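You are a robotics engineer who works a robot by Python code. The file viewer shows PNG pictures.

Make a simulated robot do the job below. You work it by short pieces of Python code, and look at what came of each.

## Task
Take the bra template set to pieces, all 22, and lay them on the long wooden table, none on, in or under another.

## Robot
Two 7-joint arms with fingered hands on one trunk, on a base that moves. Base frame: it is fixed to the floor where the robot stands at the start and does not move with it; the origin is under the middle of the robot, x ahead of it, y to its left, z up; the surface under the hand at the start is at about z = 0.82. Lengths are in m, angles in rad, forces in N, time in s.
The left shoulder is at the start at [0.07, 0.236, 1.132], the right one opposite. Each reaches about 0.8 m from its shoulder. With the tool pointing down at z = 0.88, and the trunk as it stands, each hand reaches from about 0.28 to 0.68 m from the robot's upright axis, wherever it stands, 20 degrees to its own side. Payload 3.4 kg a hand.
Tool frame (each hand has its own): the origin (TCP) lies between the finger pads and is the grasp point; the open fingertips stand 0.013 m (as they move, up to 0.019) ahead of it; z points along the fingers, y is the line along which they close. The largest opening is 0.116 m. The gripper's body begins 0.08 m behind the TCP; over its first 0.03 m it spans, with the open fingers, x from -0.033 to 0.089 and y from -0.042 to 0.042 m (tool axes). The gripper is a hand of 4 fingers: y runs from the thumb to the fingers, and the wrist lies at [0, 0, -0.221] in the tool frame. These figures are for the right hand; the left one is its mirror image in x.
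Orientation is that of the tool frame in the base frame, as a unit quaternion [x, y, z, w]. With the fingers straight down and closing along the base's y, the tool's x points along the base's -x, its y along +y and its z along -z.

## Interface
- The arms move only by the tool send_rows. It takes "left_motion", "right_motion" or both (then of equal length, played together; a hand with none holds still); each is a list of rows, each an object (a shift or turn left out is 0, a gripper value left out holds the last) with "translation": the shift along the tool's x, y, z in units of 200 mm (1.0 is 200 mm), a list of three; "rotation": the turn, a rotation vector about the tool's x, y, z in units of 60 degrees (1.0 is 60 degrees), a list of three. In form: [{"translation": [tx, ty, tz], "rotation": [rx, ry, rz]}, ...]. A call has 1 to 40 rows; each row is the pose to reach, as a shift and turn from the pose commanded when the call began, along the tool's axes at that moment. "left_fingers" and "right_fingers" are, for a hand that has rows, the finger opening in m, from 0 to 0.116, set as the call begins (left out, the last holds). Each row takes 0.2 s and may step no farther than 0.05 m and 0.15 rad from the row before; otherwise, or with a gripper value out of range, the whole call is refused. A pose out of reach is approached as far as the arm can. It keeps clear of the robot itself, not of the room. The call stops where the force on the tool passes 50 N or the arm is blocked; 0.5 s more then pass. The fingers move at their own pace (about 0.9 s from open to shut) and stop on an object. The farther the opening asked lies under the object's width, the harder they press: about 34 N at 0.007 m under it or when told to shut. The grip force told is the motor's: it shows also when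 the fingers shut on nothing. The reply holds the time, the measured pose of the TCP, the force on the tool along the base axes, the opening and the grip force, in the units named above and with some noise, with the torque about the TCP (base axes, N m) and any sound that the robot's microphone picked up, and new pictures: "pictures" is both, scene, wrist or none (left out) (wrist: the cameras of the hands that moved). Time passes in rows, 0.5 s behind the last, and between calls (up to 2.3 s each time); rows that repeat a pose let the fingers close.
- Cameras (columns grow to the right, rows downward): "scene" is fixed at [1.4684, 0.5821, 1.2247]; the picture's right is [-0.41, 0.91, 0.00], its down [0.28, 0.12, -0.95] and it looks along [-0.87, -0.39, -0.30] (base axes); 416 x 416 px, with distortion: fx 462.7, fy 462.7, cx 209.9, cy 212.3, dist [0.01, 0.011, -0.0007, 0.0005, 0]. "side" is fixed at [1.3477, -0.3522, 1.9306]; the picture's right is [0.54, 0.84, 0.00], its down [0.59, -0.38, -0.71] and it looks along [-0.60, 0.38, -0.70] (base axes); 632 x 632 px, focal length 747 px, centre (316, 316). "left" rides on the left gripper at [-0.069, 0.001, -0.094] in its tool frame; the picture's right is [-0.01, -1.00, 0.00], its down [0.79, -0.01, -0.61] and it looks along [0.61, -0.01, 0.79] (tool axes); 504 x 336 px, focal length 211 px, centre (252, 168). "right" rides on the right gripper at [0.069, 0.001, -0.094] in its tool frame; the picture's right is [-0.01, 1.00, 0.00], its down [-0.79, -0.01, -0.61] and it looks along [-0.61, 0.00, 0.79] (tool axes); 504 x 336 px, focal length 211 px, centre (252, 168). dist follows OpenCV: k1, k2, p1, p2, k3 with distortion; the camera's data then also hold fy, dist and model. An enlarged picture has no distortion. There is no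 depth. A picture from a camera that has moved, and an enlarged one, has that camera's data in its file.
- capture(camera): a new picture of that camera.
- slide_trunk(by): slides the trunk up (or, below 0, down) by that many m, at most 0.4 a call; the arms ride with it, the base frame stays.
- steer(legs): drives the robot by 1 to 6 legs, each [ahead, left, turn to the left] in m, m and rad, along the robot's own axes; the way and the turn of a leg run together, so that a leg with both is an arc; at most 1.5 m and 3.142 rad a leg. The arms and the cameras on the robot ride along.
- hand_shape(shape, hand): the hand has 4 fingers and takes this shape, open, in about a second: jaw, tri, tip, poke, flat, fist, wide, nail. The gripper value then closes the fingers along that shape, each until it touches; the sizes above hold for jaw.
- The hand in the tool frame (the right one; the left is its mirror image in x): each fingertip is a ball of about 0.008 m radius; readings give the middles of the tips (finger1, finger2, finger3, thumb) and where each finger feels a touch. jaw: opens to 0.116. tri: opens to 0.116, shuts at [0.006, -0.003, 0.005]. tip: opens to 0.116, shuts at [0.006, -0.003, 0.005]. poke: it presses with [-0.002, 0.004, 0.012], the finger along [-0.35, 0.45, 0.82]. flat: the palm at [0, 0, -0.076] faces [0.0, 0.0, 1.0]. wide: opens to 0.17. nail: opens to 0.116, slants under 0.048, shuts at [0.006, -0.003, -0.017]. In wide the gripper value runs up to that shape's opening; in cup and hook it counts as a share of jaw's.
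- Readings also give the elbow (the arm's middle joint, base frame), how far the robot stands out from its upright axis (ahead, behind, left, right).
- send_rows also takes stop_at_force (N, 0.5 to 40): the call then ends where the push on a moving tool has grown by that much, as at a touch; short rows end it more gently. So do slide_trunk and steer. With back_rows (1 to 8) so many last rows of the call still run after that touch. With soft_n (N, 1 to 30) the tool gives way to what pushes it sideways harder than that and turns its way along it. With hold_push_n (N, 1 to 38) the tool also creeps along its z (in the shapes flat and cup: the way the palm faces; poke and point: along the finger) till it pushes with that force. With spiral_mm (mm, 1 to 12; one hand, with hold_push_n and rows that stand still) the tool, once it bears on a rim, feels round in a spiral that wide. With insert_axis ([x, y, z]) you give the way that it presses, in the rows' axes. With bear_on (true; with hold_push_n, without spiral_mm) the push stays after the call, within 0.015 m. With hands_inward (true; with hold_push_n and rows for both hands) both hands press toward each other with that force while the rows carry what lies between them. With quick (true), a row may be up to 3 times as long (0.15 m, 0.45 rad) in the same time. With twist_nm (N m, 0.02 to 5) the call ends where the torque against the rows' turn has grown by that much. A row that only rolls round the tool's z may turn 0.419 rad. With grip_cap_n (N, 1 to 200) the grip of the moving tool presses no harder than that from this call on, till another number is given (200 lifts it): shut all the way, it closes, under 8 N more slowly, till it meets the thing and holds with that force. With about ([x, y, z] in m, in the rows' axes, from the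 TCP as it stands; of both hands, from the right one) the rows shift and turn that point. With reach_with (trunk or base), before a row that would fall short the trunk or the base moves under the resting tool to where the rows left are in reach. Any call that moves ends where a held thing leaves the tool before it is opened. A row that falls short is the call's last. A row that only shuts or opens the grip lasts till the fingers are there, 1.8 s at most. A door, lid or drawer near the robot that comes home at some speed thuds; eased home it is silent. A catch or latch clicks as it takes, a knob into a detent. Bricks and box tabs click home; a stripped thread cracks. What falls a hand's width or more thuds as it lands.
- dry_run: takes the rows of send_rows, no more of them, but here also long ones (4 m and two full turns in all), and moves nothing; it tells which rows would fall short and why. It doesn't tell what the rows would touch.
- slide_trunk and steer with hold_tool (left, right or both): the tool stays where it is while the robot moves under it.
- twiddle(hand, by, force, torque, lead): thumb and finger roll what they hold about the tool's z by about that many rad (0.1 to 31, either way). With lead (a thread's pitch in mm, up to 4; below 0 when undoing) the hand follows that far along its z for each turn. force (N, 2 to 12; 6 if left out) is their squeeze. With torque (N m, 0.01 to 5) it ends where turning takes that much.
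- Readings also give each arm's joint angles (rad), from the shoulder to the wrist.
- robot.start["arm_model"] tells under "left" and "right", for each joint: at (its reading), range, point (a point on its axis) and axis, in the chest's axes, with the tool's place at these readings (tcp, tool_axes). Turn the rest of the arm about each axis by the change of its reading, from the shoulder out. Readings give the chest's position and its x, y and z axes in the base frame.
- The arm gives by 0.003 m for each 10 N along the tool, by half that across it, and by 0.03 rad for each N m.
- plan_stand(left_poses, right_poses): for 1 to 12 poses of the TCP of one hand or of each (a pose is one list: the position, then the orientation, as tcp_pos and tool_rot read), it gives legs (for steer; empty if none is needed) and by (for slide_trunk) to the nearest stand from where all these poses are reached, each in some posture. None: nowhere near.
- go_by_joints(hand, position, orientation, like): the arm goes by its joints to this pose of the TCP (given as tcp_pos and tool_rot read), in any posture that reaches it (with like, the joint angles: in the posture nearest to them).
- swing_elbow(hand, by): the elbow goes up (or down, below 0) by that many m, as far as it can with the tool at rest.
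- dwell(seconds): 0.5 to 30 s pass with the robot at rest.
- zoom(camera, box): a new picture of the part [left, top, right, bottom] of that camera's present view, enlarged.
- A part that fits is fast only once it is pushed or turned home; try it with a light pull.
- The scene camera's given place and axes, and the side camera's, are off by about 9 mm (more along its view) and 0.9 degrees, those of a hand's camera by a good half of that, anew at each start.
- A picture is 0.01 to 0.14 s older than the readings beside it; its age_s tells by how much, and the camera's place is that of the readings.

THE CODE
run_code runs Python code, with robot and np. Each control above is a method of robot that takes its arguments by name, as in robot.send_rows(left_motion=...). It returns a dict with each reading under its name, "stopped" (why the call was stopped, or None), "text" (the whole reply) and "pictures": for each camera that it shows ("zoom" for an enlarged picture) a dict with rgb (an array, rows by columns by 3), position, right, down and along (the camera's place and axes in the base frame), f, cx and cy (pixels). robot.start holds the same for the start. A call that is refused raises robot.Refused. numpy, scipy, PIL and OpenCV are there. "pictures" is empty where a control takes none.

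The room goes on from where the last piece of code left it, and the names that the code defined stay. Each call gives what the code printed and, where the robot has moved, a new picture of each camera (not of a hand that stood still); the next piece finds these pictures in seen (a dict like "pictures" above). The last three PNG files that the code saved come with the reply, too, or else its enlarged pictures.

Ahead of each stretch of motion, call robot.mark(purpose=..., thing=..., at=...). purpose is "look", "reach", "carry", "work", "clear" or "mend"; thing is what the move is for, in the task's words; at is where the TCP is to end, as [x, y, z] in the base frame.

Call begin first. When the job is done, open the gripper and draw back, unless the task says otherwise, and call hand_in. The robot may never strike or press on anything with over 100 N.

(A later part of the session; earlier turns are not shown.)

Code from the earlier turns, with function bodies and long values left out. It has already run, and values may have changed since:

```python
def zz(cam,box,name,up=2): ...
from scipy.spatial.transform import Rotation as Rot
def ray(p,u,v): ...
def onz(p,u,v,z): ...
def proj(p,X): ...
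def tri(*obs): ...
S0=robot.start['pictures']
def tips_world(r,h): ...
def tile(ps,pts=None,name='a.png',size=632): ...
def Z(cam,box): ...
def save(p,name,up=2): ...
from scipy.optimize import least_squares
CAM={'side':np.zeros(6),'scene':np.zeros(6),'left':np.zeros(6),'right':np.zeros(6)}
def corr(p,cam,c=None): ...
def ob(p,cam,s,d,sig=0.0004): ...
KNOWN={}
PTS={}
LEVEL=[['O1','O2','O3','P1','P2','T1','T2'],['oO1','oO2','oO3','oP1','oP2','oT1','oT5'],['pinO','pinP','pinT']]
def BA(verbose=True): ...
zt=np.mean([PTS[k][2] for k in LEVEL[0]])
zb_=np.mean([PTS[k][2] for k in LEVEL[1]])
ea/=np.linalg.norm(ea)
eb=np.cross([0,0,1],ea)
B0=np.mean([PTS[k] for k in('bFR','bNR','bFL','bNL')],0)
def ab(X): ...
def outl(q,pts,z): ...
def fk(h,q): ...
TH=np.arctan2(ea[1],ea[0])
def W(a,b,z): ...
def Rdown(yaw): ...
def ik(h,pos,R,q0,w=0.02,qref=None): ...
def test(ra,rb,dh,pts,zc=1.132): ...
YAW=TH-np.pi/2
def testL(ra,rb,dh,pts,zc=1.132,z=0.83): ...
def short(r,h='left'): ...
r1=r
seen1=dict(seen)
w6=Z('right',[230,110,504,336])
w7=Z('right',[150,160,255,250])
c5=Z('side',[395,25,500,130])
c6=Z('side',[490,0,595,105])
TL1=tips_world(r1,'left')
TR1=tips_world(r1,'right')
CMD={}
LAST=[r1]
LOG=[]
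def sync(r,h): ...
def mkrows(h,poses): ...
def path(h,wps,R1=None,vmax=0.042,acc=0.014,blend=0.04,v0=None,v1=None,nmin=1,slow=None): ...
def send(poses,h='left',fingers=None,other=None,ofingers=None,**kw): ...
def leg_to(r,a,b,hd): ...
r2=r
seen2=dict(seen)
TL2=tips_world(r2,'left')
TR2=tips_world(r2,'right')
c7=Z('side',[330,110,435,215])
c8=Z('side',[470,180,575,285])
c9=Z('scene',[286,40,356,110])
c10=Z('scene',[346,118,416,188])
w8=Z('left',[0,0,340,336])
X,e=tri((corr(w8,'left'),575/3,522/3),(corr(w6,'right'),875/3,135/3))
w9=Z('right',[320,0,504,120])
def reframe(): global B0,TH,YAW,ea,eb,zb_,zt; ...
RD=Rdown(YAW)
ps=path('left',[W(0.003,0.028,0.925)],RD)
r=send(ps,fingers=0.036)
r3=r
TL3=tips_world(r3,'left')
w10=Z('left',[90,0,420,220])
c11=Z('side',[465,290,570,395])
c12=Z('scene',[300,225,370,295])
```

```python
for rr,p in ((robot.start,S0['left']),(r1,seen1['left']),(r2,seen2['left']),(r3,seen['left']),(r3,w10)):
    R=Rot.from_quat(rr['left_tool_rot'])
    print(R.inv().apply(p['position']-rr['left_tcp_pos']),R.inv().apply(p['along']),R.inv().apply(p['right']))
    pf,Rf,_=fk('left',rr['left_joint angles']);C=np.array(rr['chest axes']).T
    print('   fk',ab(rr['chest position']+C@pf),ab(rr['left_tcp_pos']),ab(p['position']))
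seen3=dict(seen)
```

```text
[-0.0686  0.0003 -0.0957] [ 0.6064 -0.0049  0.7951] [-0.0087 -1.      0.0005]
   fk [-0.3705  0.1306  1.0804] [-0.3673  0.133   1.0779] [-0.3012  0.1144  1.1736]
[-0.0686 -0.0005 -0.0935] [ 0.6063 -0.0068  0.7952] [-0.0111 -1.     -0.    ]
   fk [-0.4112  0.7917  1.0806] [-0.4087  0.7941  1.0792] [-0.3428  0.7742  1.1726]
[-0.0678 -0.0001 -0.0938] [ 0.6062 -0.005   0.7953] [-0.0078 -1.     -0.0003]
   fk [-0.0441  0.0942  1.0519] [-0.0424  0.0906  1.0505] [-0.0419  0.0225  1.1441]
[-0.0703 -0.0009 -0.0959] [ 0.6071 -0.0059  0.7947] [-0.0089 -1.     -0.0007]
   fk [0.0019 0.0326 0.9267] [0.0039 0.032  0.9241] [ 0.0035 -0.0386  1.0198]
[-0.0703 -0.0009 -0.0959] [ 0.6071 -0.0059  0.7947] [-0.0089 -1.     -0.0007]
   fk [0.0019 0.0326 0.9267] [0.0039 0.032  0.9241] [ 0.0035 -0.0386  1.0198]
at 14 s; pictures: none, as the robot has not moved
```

```python
c=robot.capture(camera='right')['pictures']['right']
print(seen2['right']['position'],c['position'],seen2['right']['along'],c['along'])
print(r2['right_tcp_pos'],r3['right_tcp_pos'])
print(r2['right_joint angles'],r3['right_joint angles'])
print(r2['chest position'],r3['chest position'],r2['robot x, y, heading'],r3['robot x, y, heading'])
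print(r3['text'])
```

```text
[0.426  0.4415 1.2471] [0.426  0.4419 1.2489] [ 0.1642 -0.5811 -0.7971] [ 0.1652 -0.5815 -0.7966]
[0.4449, 0.374, 1.1535] [0.4456, 0.3743, 1.1539]
[2.124, -0.26, -1.84, 0.391, -0.984, 1.911, 2.25] [2.126, -0.257, -1.838, 0.394, -0.984, 1.911, 2.251]
[0.2781, 0.8742, 1.1318] [0.2778, 0.8742, 1.1319] [0.2748, 0.8772, -1.285] [0.2749, 0.8772, -1.285]
time: 13.9
left_tcp_pos: [0.7167, 0.4954, 0.9241]
left_tool_rot: [0.599, 0.801, 0.0, -0.002]
left_ft_force: [-0.2, 0.0, 0.9]
left_ft_torque: [-0.01, 0.01, 0.04]
left_width: 0.0341
left_grasp_force: 0.1
left_shape: tip
left_fingertips: [[-0.0189, 0.0242, 0.0033], [0.0192, 0.0239, 0.0047], [0.0183, -0.0247, 0.0037], [-0.0188, -0.0232, 0.004]]
left_joint angles: [-0.747, 2.365, 0.475, 1.688, -1.014, 1.127, -1.105]
left_elbow: [0.7421, 0.7762, 1.263]
right_tcp_pos: [0.4456, 0.3743, 1.1539]
right_tool_rot: [0.599, 0.8, 0.0, -0.001]
right_ft_force: [0.6, 0.1, -0.1]
right_ft_torque: [0.0, 0.0, -0.04]
right_width: 0.1158
right_grasp_force: 0.1
right_shape: jaw
right_fingertips: [[0.0193, 0.0658, 0.005], [-0.0189, 0.0656, 0.0052], [-0.0191, -0.0663, 0.0055], [0.0195, -0.0663, 0.0042]]
right_joint angles: [2.126, -0.257, -1.838, 0.394, -0.984, 1.911, 2.251]
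right_elbow: [0.2237, 0.5553, 1.2606]
left joints allow a turn about the tool's z of: [1.92, -4.189]
trunk travel left (down, up): [-0.638, 0.302]
robot x, y, heading: [0.2749, 0.8772, -1.285]
stands out: [0.588, 0.263, 0.496, 0.299]
chest position: [0.2778, 0.8742, 1.1319]
chest axes: [[0.2832, -0.9591, -0.003], [0.9591, 0.2832, -0.0015], [0.0022, -0.0025, 1.0]]
at 14 s; pictures: none, as the robot has not moved
```

```python
def pnp(p,s,d,cam='left'):
    ks=list(d)
    def f(c):
        q=corr(p,cam,c);return np.r_[np.ravel([proj(q,PTS[k])[0]*s-d[k] for k in ks])/2,c[:3]/0.01,c[3:]/0.005]
    sol=least_squares(f,CAM[cam].copy(),x_scale=0.01);print('pnp',sol.x,sol.fun[:-6].round(1));return corr(p,cam,sol.x),sol.x
dd={'pinO':(133,172),'pinT':(785,217),'pinP':(1404,262),'kO':(219,556),'kT':(774,543),'kP':(1339,526),'oT5':(789,667),'oP2':(1301,667),'T2':(643,106),'O3':(237,628)}
qw,cw=pnp(w10,3,dd)
print(CAM['left'],ab(qw['position']))
qs_,qc_=corr(c11,'side'),corr(c12,'scene');k1=750/632;k2=750/416
for n,o in dict(f1=[(qw,338/2,410/2),(qs_,381/k1,362/k1),(qc_,402/k2,300/k2)],th=[(qw,642/2,414/2),(qs_,207/k1,264/k1),(qc_,361/k2,165/k2)],
   f2=[(qw,362/2,570/2),(qc_,652/k2,313/k2)],f3=[(qw,625/2,573/2),(qs_,273/k1,186/k1),(qc_,594/k2,170/k2)]).items():
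    X,e=tri(*o);print(n,ab(X),e)
print('cmd',ab(CMD['left'][0]))
print(ab(onz(qc_,420/k2,458/k2,0.877)))
```

```text
pnp [ 0.0102 -0.0045 -0.0068 -0.0019 -0.0022 -0.0014] [ 2.  -1.6 -0.1 -1.2 -0.6 -2.   0.4  2.4  0.3  1.2  2.5  2.5 -2.1 -0.6
 -2.3 -0.2 -2.2  0.3  0.7 -0.7]
[ 0.0025  0.0002 -0.0014 -0.0035 -0.0024 -0.0029] [ 0.0054 -0.0412  1.0195]
f1 [0.0323 0.012  0.9187] [0.0006, 0.0002, 0.0005]
th [-0.0205  0.0116  0.9198] [0.0003, 0.0002, 0.0002]
f2 [0.0323 0.0492 0.9187] [0.0007, 0.0007]
f3 [-0.0227  0.0487  0.9198] [0.0002, 0.0003, 0.0003]
cmd [0.003 0.028 0.925]
[-0.0008  0.0216  0.877 ]
at 14 s; pictures: none, as the robot has not moved
```

```python
CMD['left']=(W(0.0054,0.0304,0.9235),CMD['left'][1])
robot.mark(purpose='reach',thing='knob of the teal templates',at=W(0,0.0407,0.8757).tolist())
ps=path('left',[W(0,0.0407,0.895),W(0,0.0407,0.8757)],vmax=0.02,acc=0.008,blend=0.015,v1=0.003);print(len(ps))
r=send(ps);short(r);print([ab(t) for t in tips_world(r,'left')])
def views(X,name='a.png',half=0.06,wbox=[150,60,354,196],size=640,marks=None):
    out=[]
    for cam,ref in (('side',S0['side']),('scene',S0['scene'])):
        q=corr(ref,cam);u,v=proj(q,X)[0];hw=half*q['f']/((X-q['position'])@q['along']);n=ref['rgb'].shape[0]
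        u=np.clip(u,hw,n-hw);v=np.clip(v,hw,n-hw)
        out.append(corr(Z(cam,[float(u-hw),float(v-hw),float(u+hw),float(v+hw)]),cam))
    tile(out,marks,name,size)
    w=Z('left',wbox);save(w,'w.png',2)
    return out+[w]
V=views(W(0,0.03,0.875))
```

```text
5
t 15.4 stopped None
left ab [-0.0016  0.0404  0.8766] F [0.4, -0.2, 0.4] T [-0.01, 0.01, 0.0] w 0.0347 g 0.1 q [-0.826, 2.375, 0.44, 1.737, -1.07, 1.0, -1.051]
[array([0.0243, 0.0215, 0.8713]), array([0.024 , 0.0592, 0.8719]), array([-0.027 ,  0.0593,  0.8716]), array([-0.0279,  0.0204,  0.8717])]
at 15 s; pictures: scene, left, side, a.png, w.png
```

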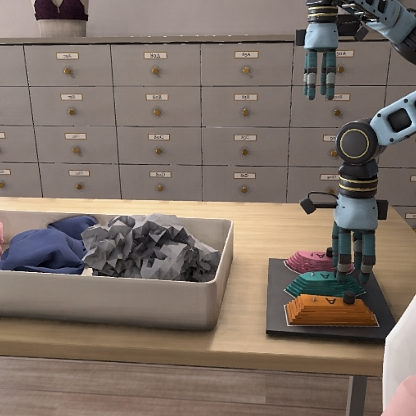

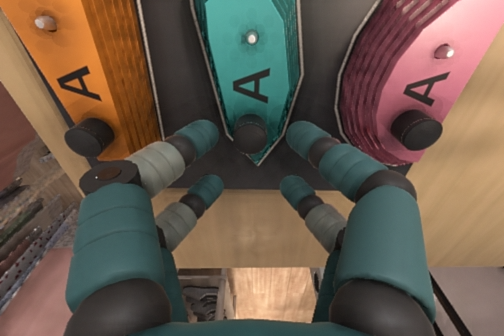

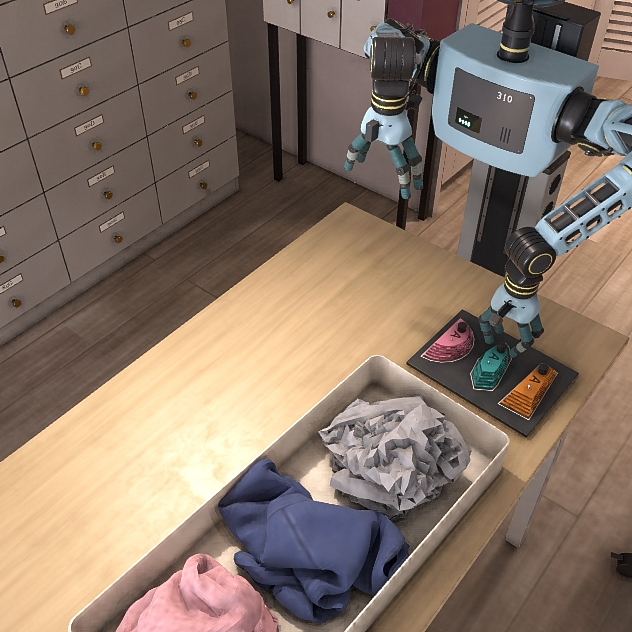

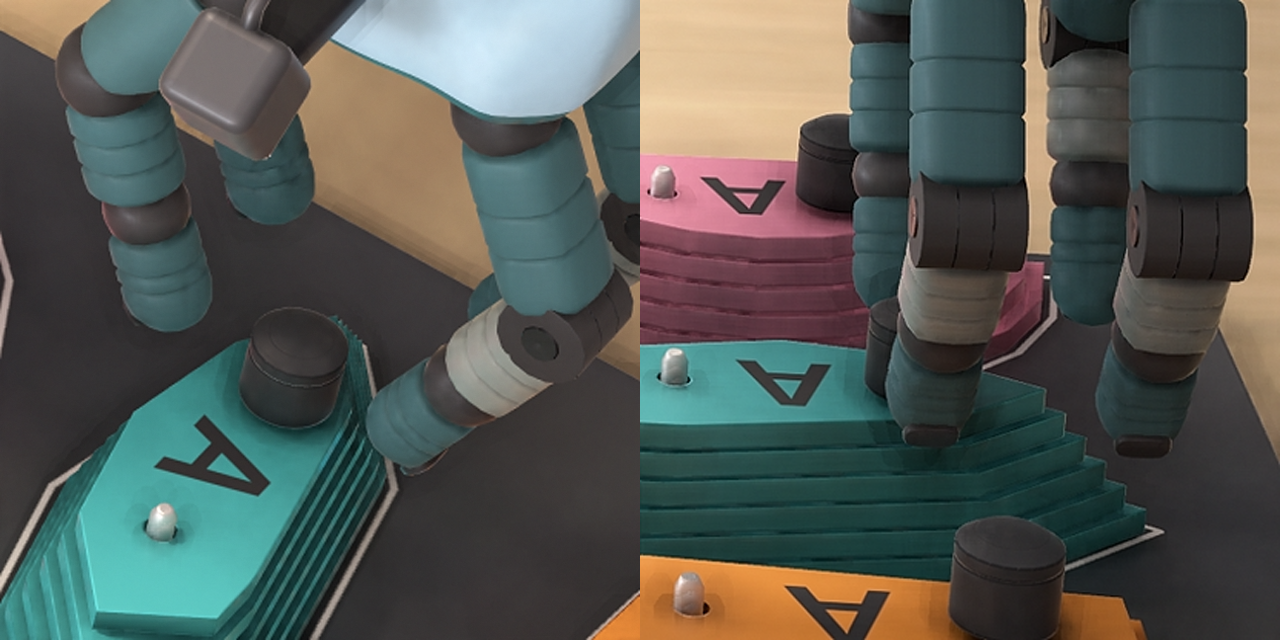

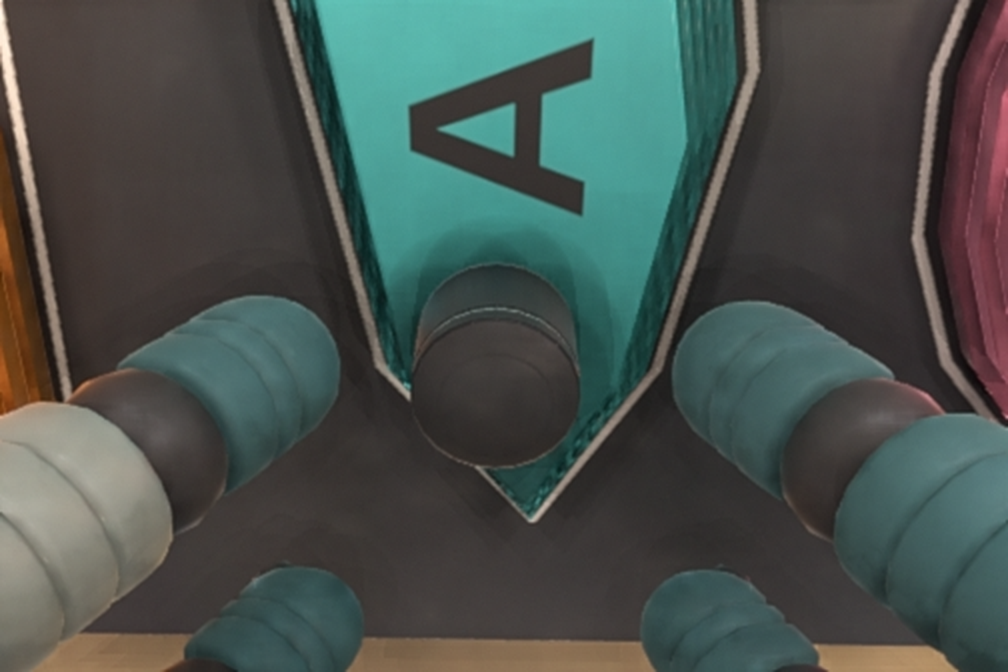

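```python
robot.mark(purpose='work',thing='knob of the teal templates',at=W(0.001,0.0407,0.8757).tolist())
P=(W(0.001,0.0407,0.8757),RD)
r=send([P,P,P],fingers=0.0,grip_cap_n=14);print(r['text'][:700])
V=views(W(0,0.03,0.875))
```

```text
time: 17.5
left_tcp_pos: [0.7113, 0.501, 0.8773]
left_tool_rot: [0.598, 0.801, -0.001, -0.001]
left_ft_force: [0.7, -0.3, -0.6]
left_mean force: [0.06, -0.29, 0.16]
left_ft_torque: [-0.01, -0.01, -0.02]
left_width: 0.009
left_grasp_force: 6.6
left_shape: tip
left_fingertips: [[-0.0184, 0.0145, 0.0043], [0.0188, 0.0068, 0.0044], [0.0194, -0.0036, 0.0053], [-0.0198, -0.0157, 0.0041]]
left_touch: [[-0.017, 0.0079, 0.0037], -, -, [-0.0168, -0.01, 0.0038]]
left_joint angles: [-0.827, 2.374, 0.44, 1.731, -1.07, 1.002, -1.058]
left_elbow: [0.7421, 0.7645, 1.2548]
right_tcp_pos: [0.4458, 0.374, 1.1536]
right_tool_rot: [0.599, 0.801, 0.001, -0.002]
right_ft_force: [0.7, 0.2, 1.1]
right_mean force: [-
at 17 s; pictures: scene, left, side, a.png, w.png
```

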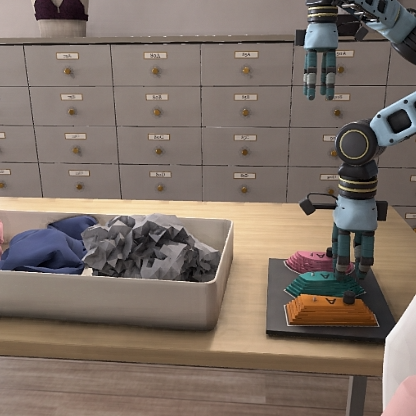

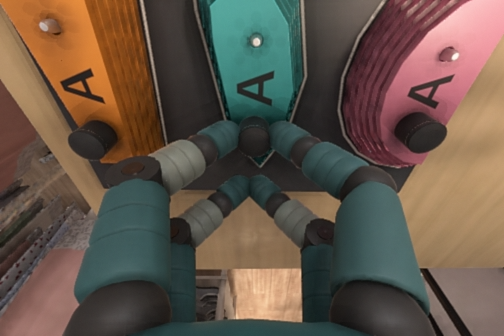

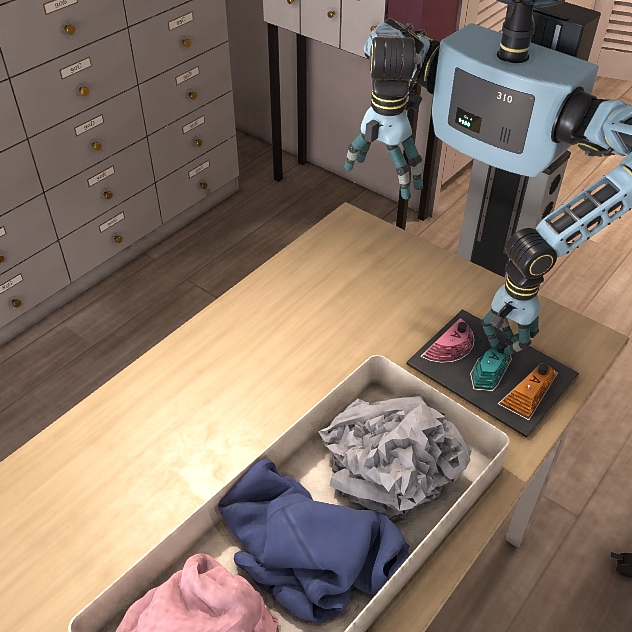

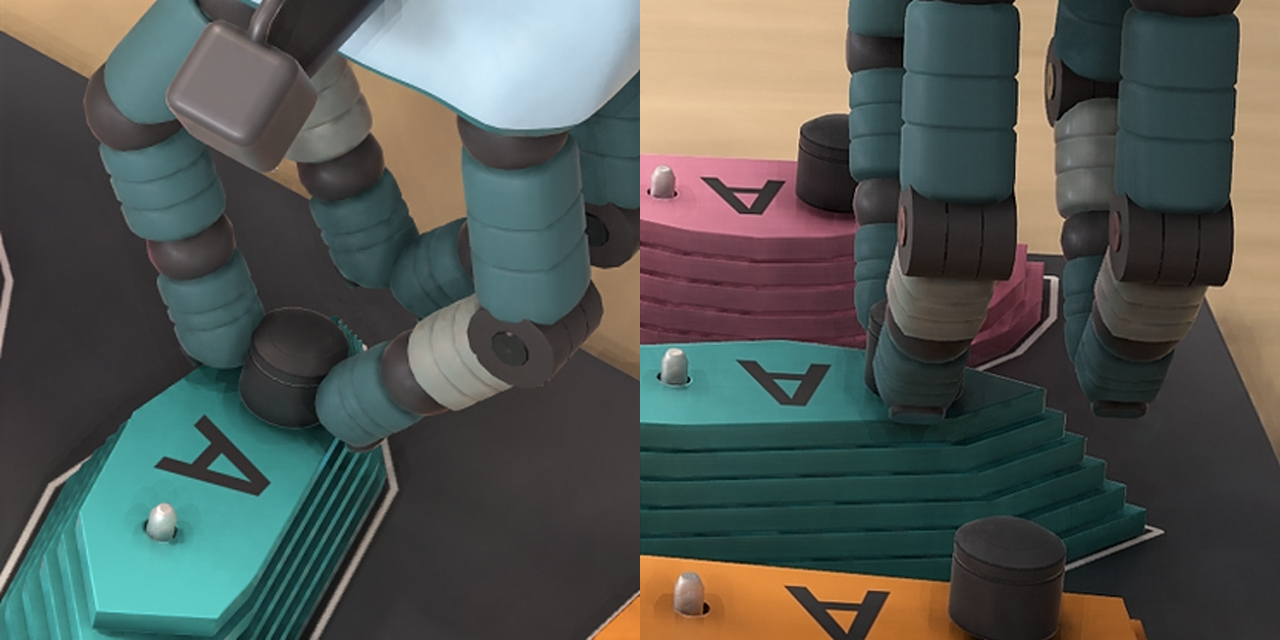

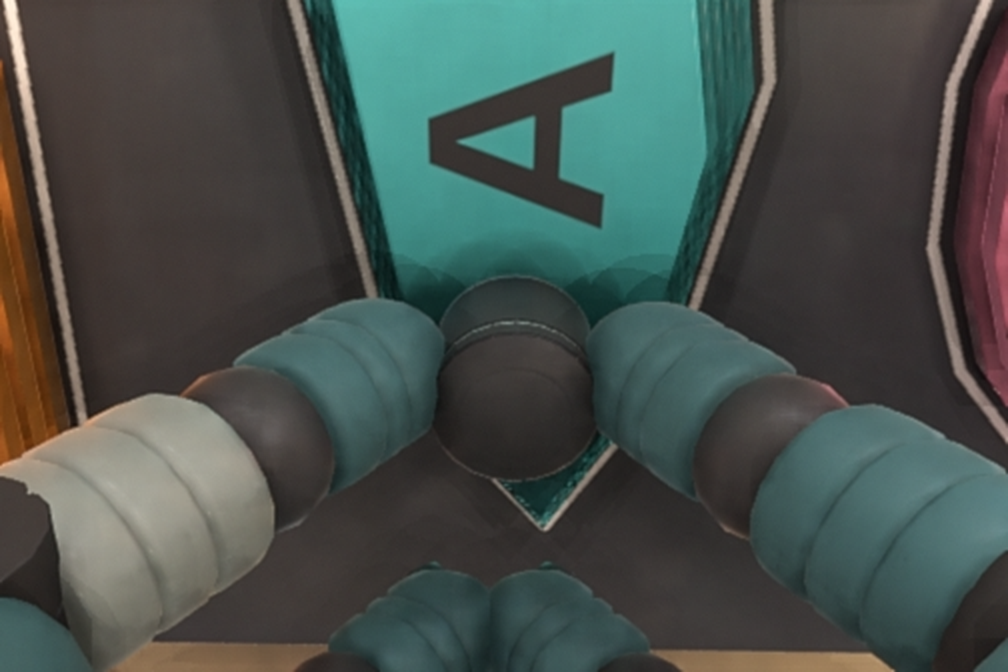

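```python
def brief(r,h='left'):
    print('t',r['time'],'stopped',r['stopped'],'| ab',ab(r[h+'_tcp_pos']),'F',r[h+'_ft_force'],r.get(h+'_mean force'),'T',r[h+'_ft_torque'],'w',r[h+'_width'],'g',r[h+'_grasp_force'])
    print('  tips',r[h+'_fingertips'],'\n  touch',r.get(h+'_touch'))
    ex=[l for l in r['text'].split('\n') if not l.startswith(('time','left_','right_','trunk','robot x','stands','chest','left joints','right joints'))]
    if ex: print('  ',ex)
robot.mark(purpose='work',thing='knob of the teal templates',at=W(0.001,0.0407,0.895).tolist())
ps=[(W(0.001,0.0407,0.8757+0.002*i),RD) for i in range(1,10)]
r=send(ps,stop_at_force=4.5);brief(r)
V=views(W(0,0.03,0.875))
```

```text
t 18.7 stopped stopped in row 4 (left hand): the force on the tool changed by as much as was asked; the commanded pose now lies on the row's line, as far along as the tool got | ab [-0.0005  0.0395  0.877 ] F [1.4, -2.7, -1.3] None T [0.02, -0.02, 0.0] w 0.0092 g 13.4
  tips [[-0.0189, 0.0131, 0.0042], [0.0188, 0.0068, 0.0044], [0.0183, -0.0039, 0.0039], [-0.0185, -0.0132, 0.0039]] 
  touch [[-0.0173, 0.0093, 0.0036], None, None, [-0.0174, -0.0089, 0.0032]]
   ["stopped in row 4 (left hand): the force on the tool changed by as much as was asked; the commanded pose now lies on the row's line, as far along as the tool got"]
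at 19 s; pictures: scene, side, a.png, w.png
```

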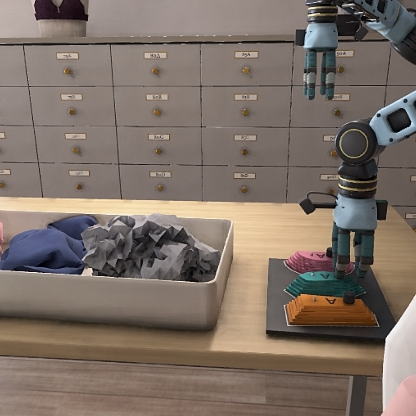

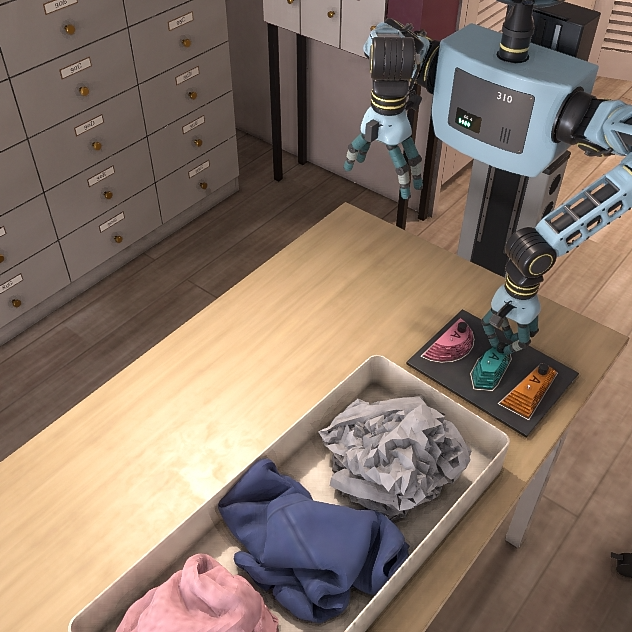

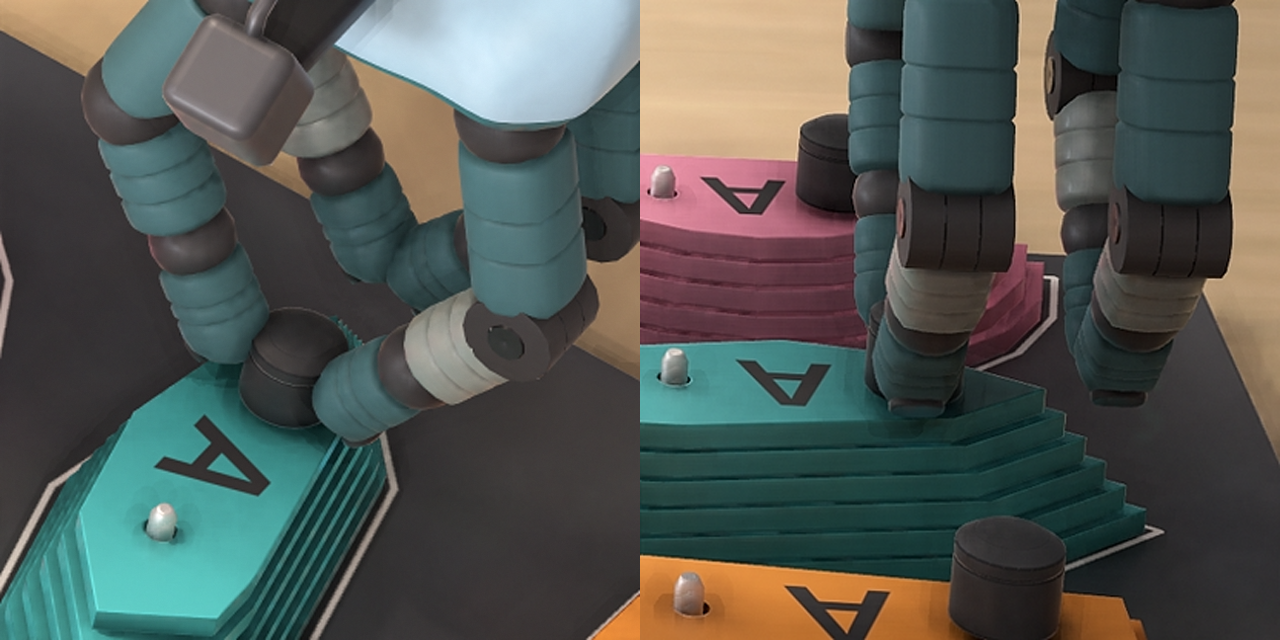

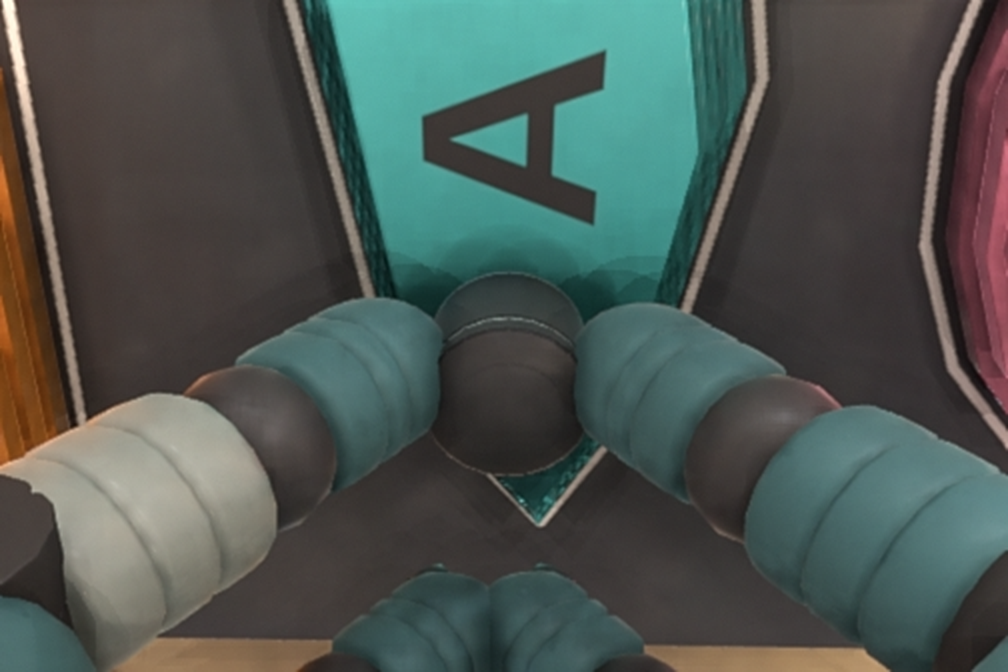

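```python
CMD['left']=(W(0.001,0.0400,0.8772),RD)
robot.mark(purpose='work',thing='knob of the teal templates',at=W(0.001,0.0425,0.895).tolist())
ps=[(W(0.001,0.0425,0.8772+0.0015*i),RD) for i in range(0,12)]
r=send(ps,stop_at_force=10,grip_cap_n=20);brief(r)
V=views(W(0,0.03,0.875))
```

```text
t 21.6 stopped None | ab [0.0001 0.0416 0.894 ] F [-0.2, 0.5, 0.2] None T [0.05, -0.01, 0.02] w 0.0092 g 20.2
  tips [[-0.0189, 0.0131, 0.0042], [0.0183, 0.0058, 0.0041], [0.0191, -0.0028, 0.0043], [-0.0186, -0.0121, 0.0027]] 
  touch [[-0.0172, 0.0075, 0.0033], None, None, [-0.0177, -0.0089, 0.0016]]
   ['heard: pop']
at 22 s; pictures: scene, left, side, a.png, w.png
```

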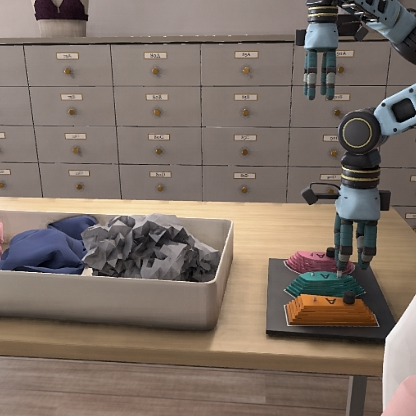

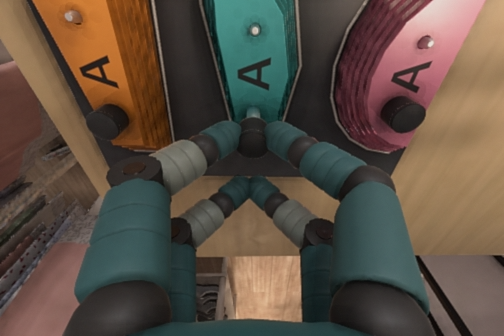

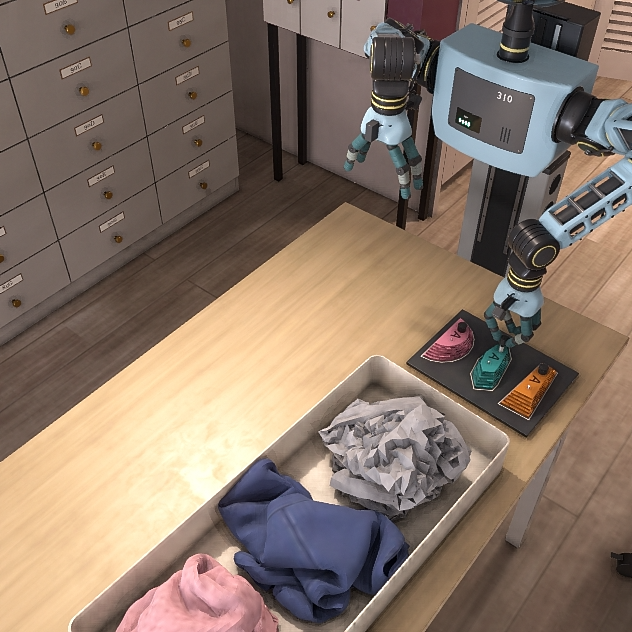

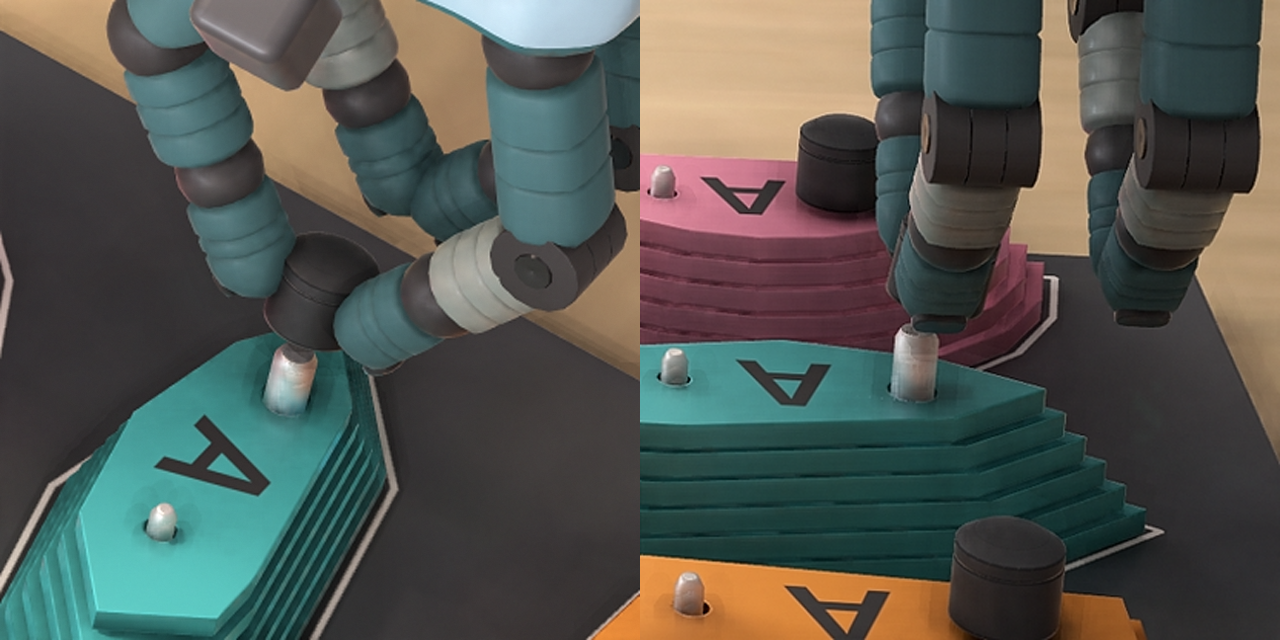

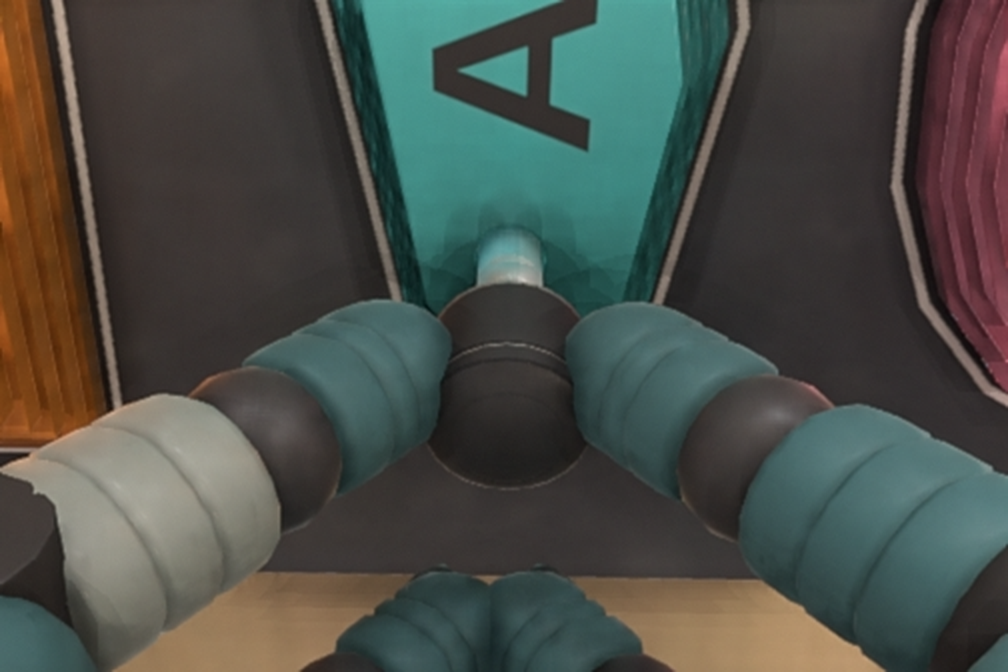

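```python
capx=0.11
tg=W(capx,0.135+0.019,0.846)
robot.mark(purpose='carry',thing='cap of the teal templates',at=W(capx,0.154,0.839).tolist())
ps=path('left',[W(0.001,0.0425,0.915),W(capx,0.154,0.90),tg],blend=[0.02,0.04],vmax=0.035,acc=0.012,v1=0.004)
d=robot.dry_run(left_motion=mkrows('left',ps));print(len(ps),d['text'])
r=send(ps,grip_cap_n=12);brief(r);print(r['left_joint angles'],ab(r['left_elbow']))
V=views(W(capx,0.14,0.835))
```

```text
9 every row is in reach
left fingertips at the last pose, as now bent (base frame): [[0.801, 0.627, 0.843], [0.783, 0.661, 0.843], [0.775, 0.659, 0.843], [0.776, 0.619, 0.844]]
t 23.8 stopped None | ab [0.1084 0.1525 0.8471] F [0.9, -0.8, 0.7] None T [-0.03, -0.01, -0.02] w 0.0089 g 11.7
  tips [[-0.0189, 0.012, 0.0039], [0.0192, 0.0073, 0.004], [0.0187, -0.0041, 0.0042], [-0.0183, -0.0135, 0.0046]] 
  touch [[-0.0168, 0.008, 0.0025], None, None, [-0.0171, -0.0089, 0.0028]]
[-0.119, 1.89, -0.264, 2.028, -1.433, 1.093, -1.178] [0.1838 0.4173 1.2065]
at 24 s; pictures: scene, left, side, a.png, w.png
```

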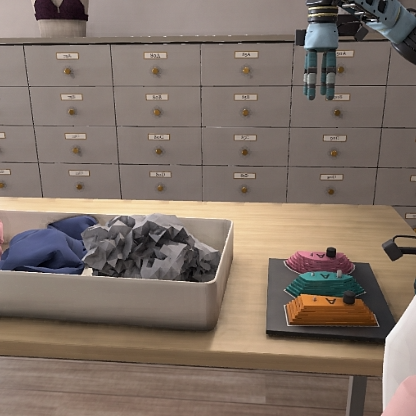

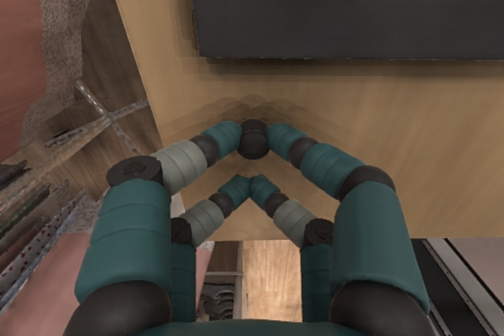

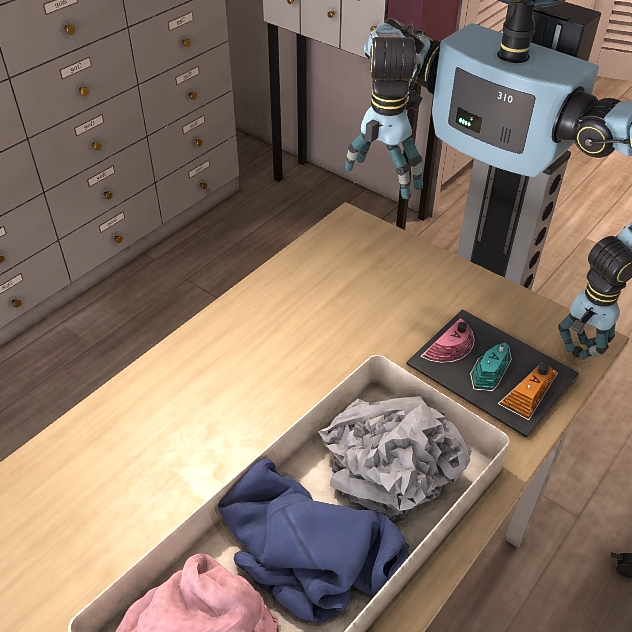

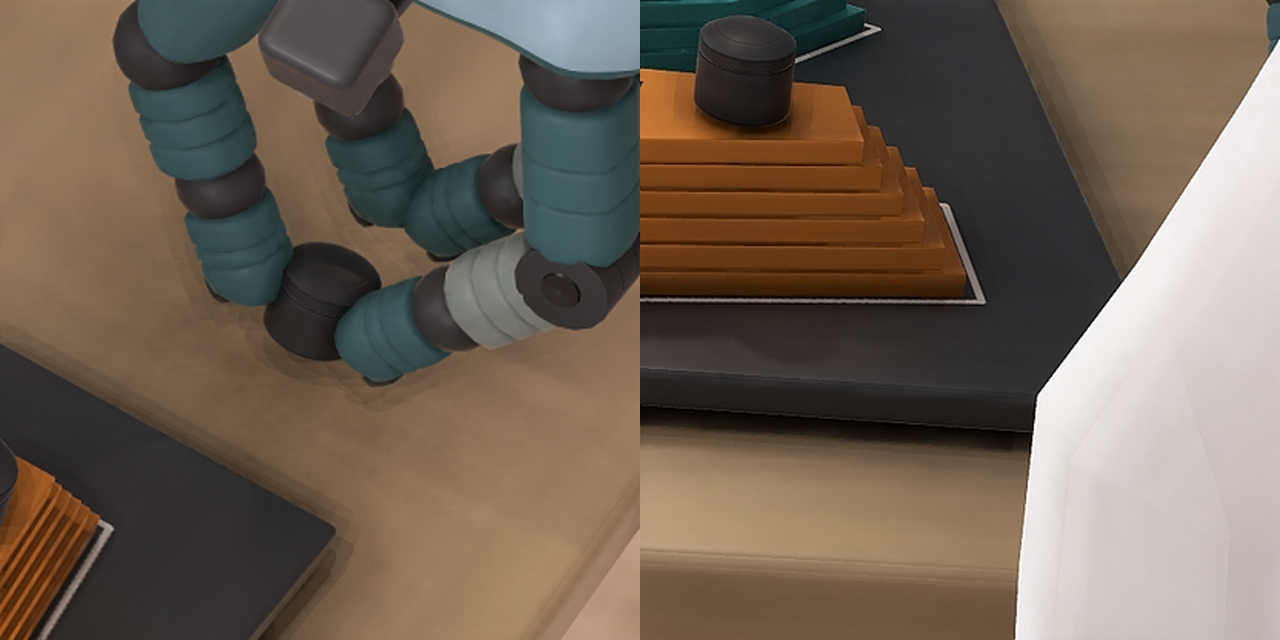

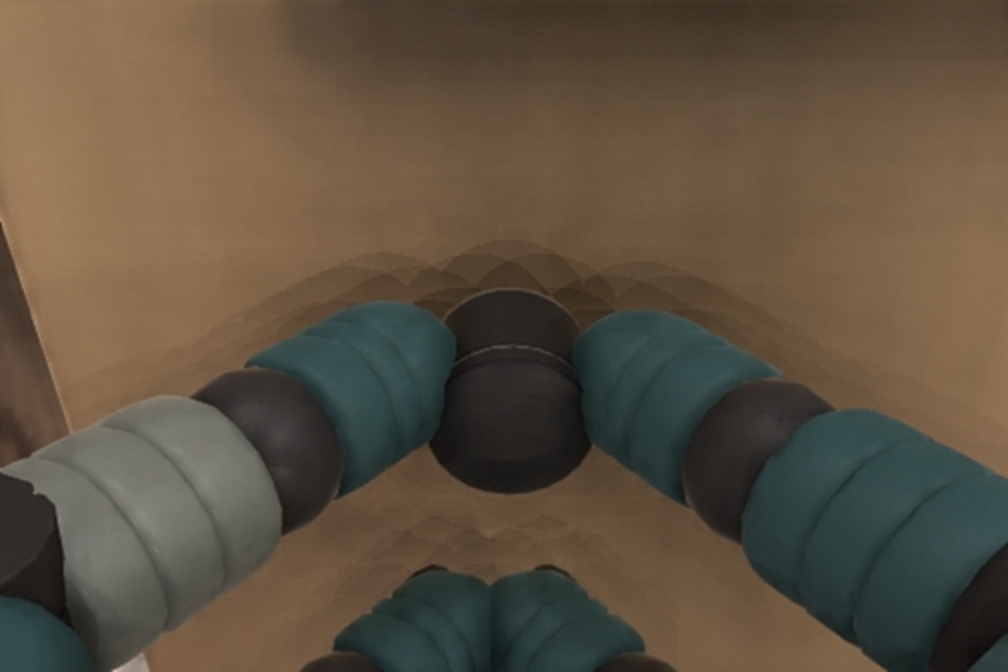

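```python
OFF=ea*-0.0014+eb*-0.0009+np.array([0,0,0.0009])   # reading minus my commanded pose
def send(poses,h='left',fingers=None,other=None,ofingers=None,**kw):
    a={h+'_motion':mkrows(h,poses)};p0=CMD[h][0]
    oh='right' if h=='left' else 'left'
    if fingers is not None: a[h+'_fingers']=fingers
    if other is not None:
        a[oh+'_motion']=mkrows(oh,other)
        if ofingers is not None: a[oh+'_fingers']=ofingers
    r=robot.send_rows(**a,**kw);LAST[0]=r
    CMD[h]=poses[-1]
    if other is not None: CMD[oh]=other[-1]
    if r['stopped'] or 'hold_push_n' in kw or 'soft_n' in kw:
        m=np.array(r[h+'_tcp_pos'])-OFF;P=[p0]+[p for p,_ in poses]
        C=np.vstack([P[i]+np.linspace(0,1,60)[:,None]*(P[i+1]-P[i]) for i in range(len(P)-1)])
        k=np.argmin(np.linalg.norm(C-m,axis=1));CMD[h]=(C[k],poses[k//60][1])
        if np.linalg.norm(C[k]-m)>0.004: print('off the line by',C[k]-m);CMD[h]=(m,poses[k//60][1])
    LOG.append((r,CMD[h][0].copy(),h))
    return r
ps=[(W(capx,0.154,0.846-0.002*i),RD) for i in range(1,8)]
r=send(ps,stop_at_force=2.5);brief(r);print(ab(CMD['left'][0]))
V=views(W(capx,0.14,0.835))
```

```text
t 25.6 stopped None | ab [0.1082 0.1536 0.8333] F [-0.5, 0.7, 1.3] None T [-0.02, -0.02, -0.02] w 0.0089 g 12.2
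  tips [[-0.0189, 0.012, 0.0039], [0.0192, 0.0073, 0.004], [0.0187, -0.0041, 0.0042], [-0.0183, -0.0135, 0.0046]] 
  touch [[-0.0179, 0.0086, 0.0029], None, None, [-0.0168, -0.0088, 0.0024]]
[0.11  0.154 0.832]
at 26 s; pictures: scene, left, side, a.png, w.png
```

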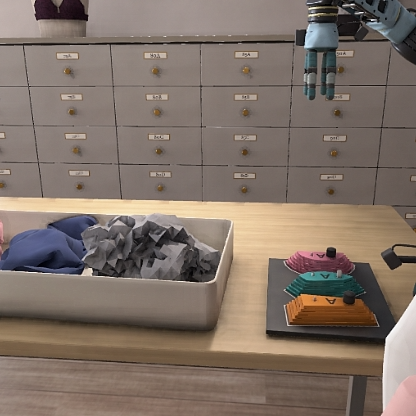

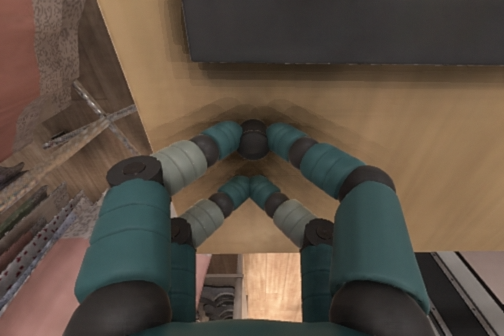

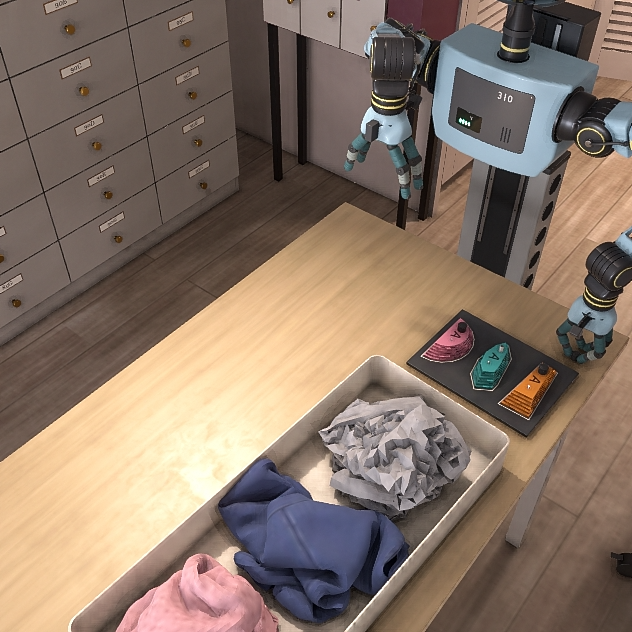

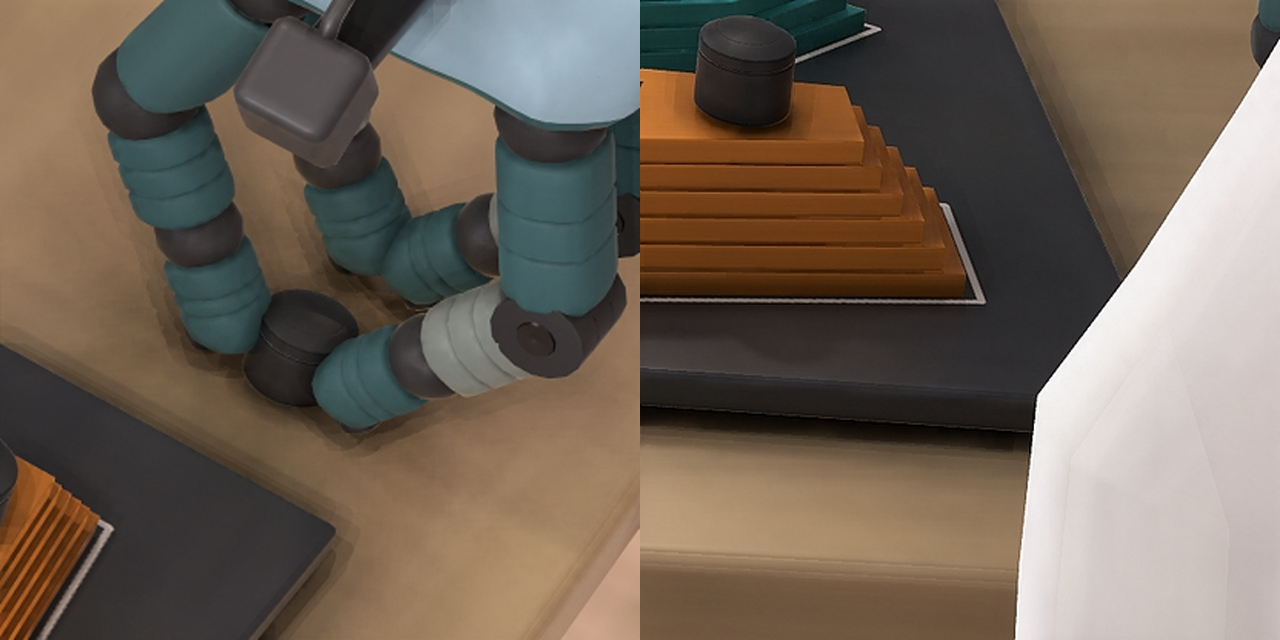

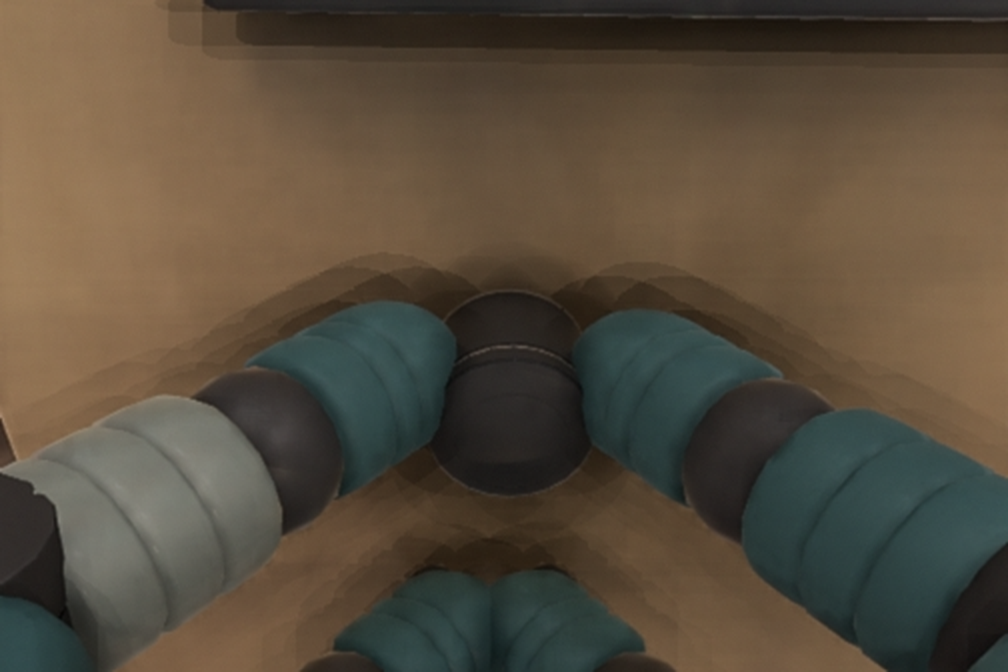

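```python
ps=[(W(capx,0.154,0.832-0.001*i),RD) for i in range(1,6)]
r=send(ps,stop_at_force=2.0);brief(r);print(ab(CMD['left'][0]))
V=views(W(capx,0.14,0.835))
```

```text
t 26.7 stopped stopped in row 3 (left hand): the force on the tool changed by as much as was asked; the commanded pose now lies on the row's line, as far along as the tool got | ab [0.1082 0.1531 0.8331] F [1.3, 0.0, 0.9] None T [-0.02, -0.01, 0.02] w 0.0097 g 11.7
  tips [[-0.0189, 0.012, 0.0039], [0.0192, 0.0073, 0.004], [0.0187, -0.0041, 0.0042], [-0.0189, -0.0146, 0.0028]] 
  touch [[-0.0164, 0.0077, 0.0033], None, None, [-0.0175, -0.0091, 0.0017]]
   ["stopped in row 3 (left hand): the force on the tool changed by as much as was asked; the commanded pose now lies on the row's line, as far along as the tool got"]
[0.11  0.154 0.832]
at 27 s; pictures: scene, side, a.png, w.png
```

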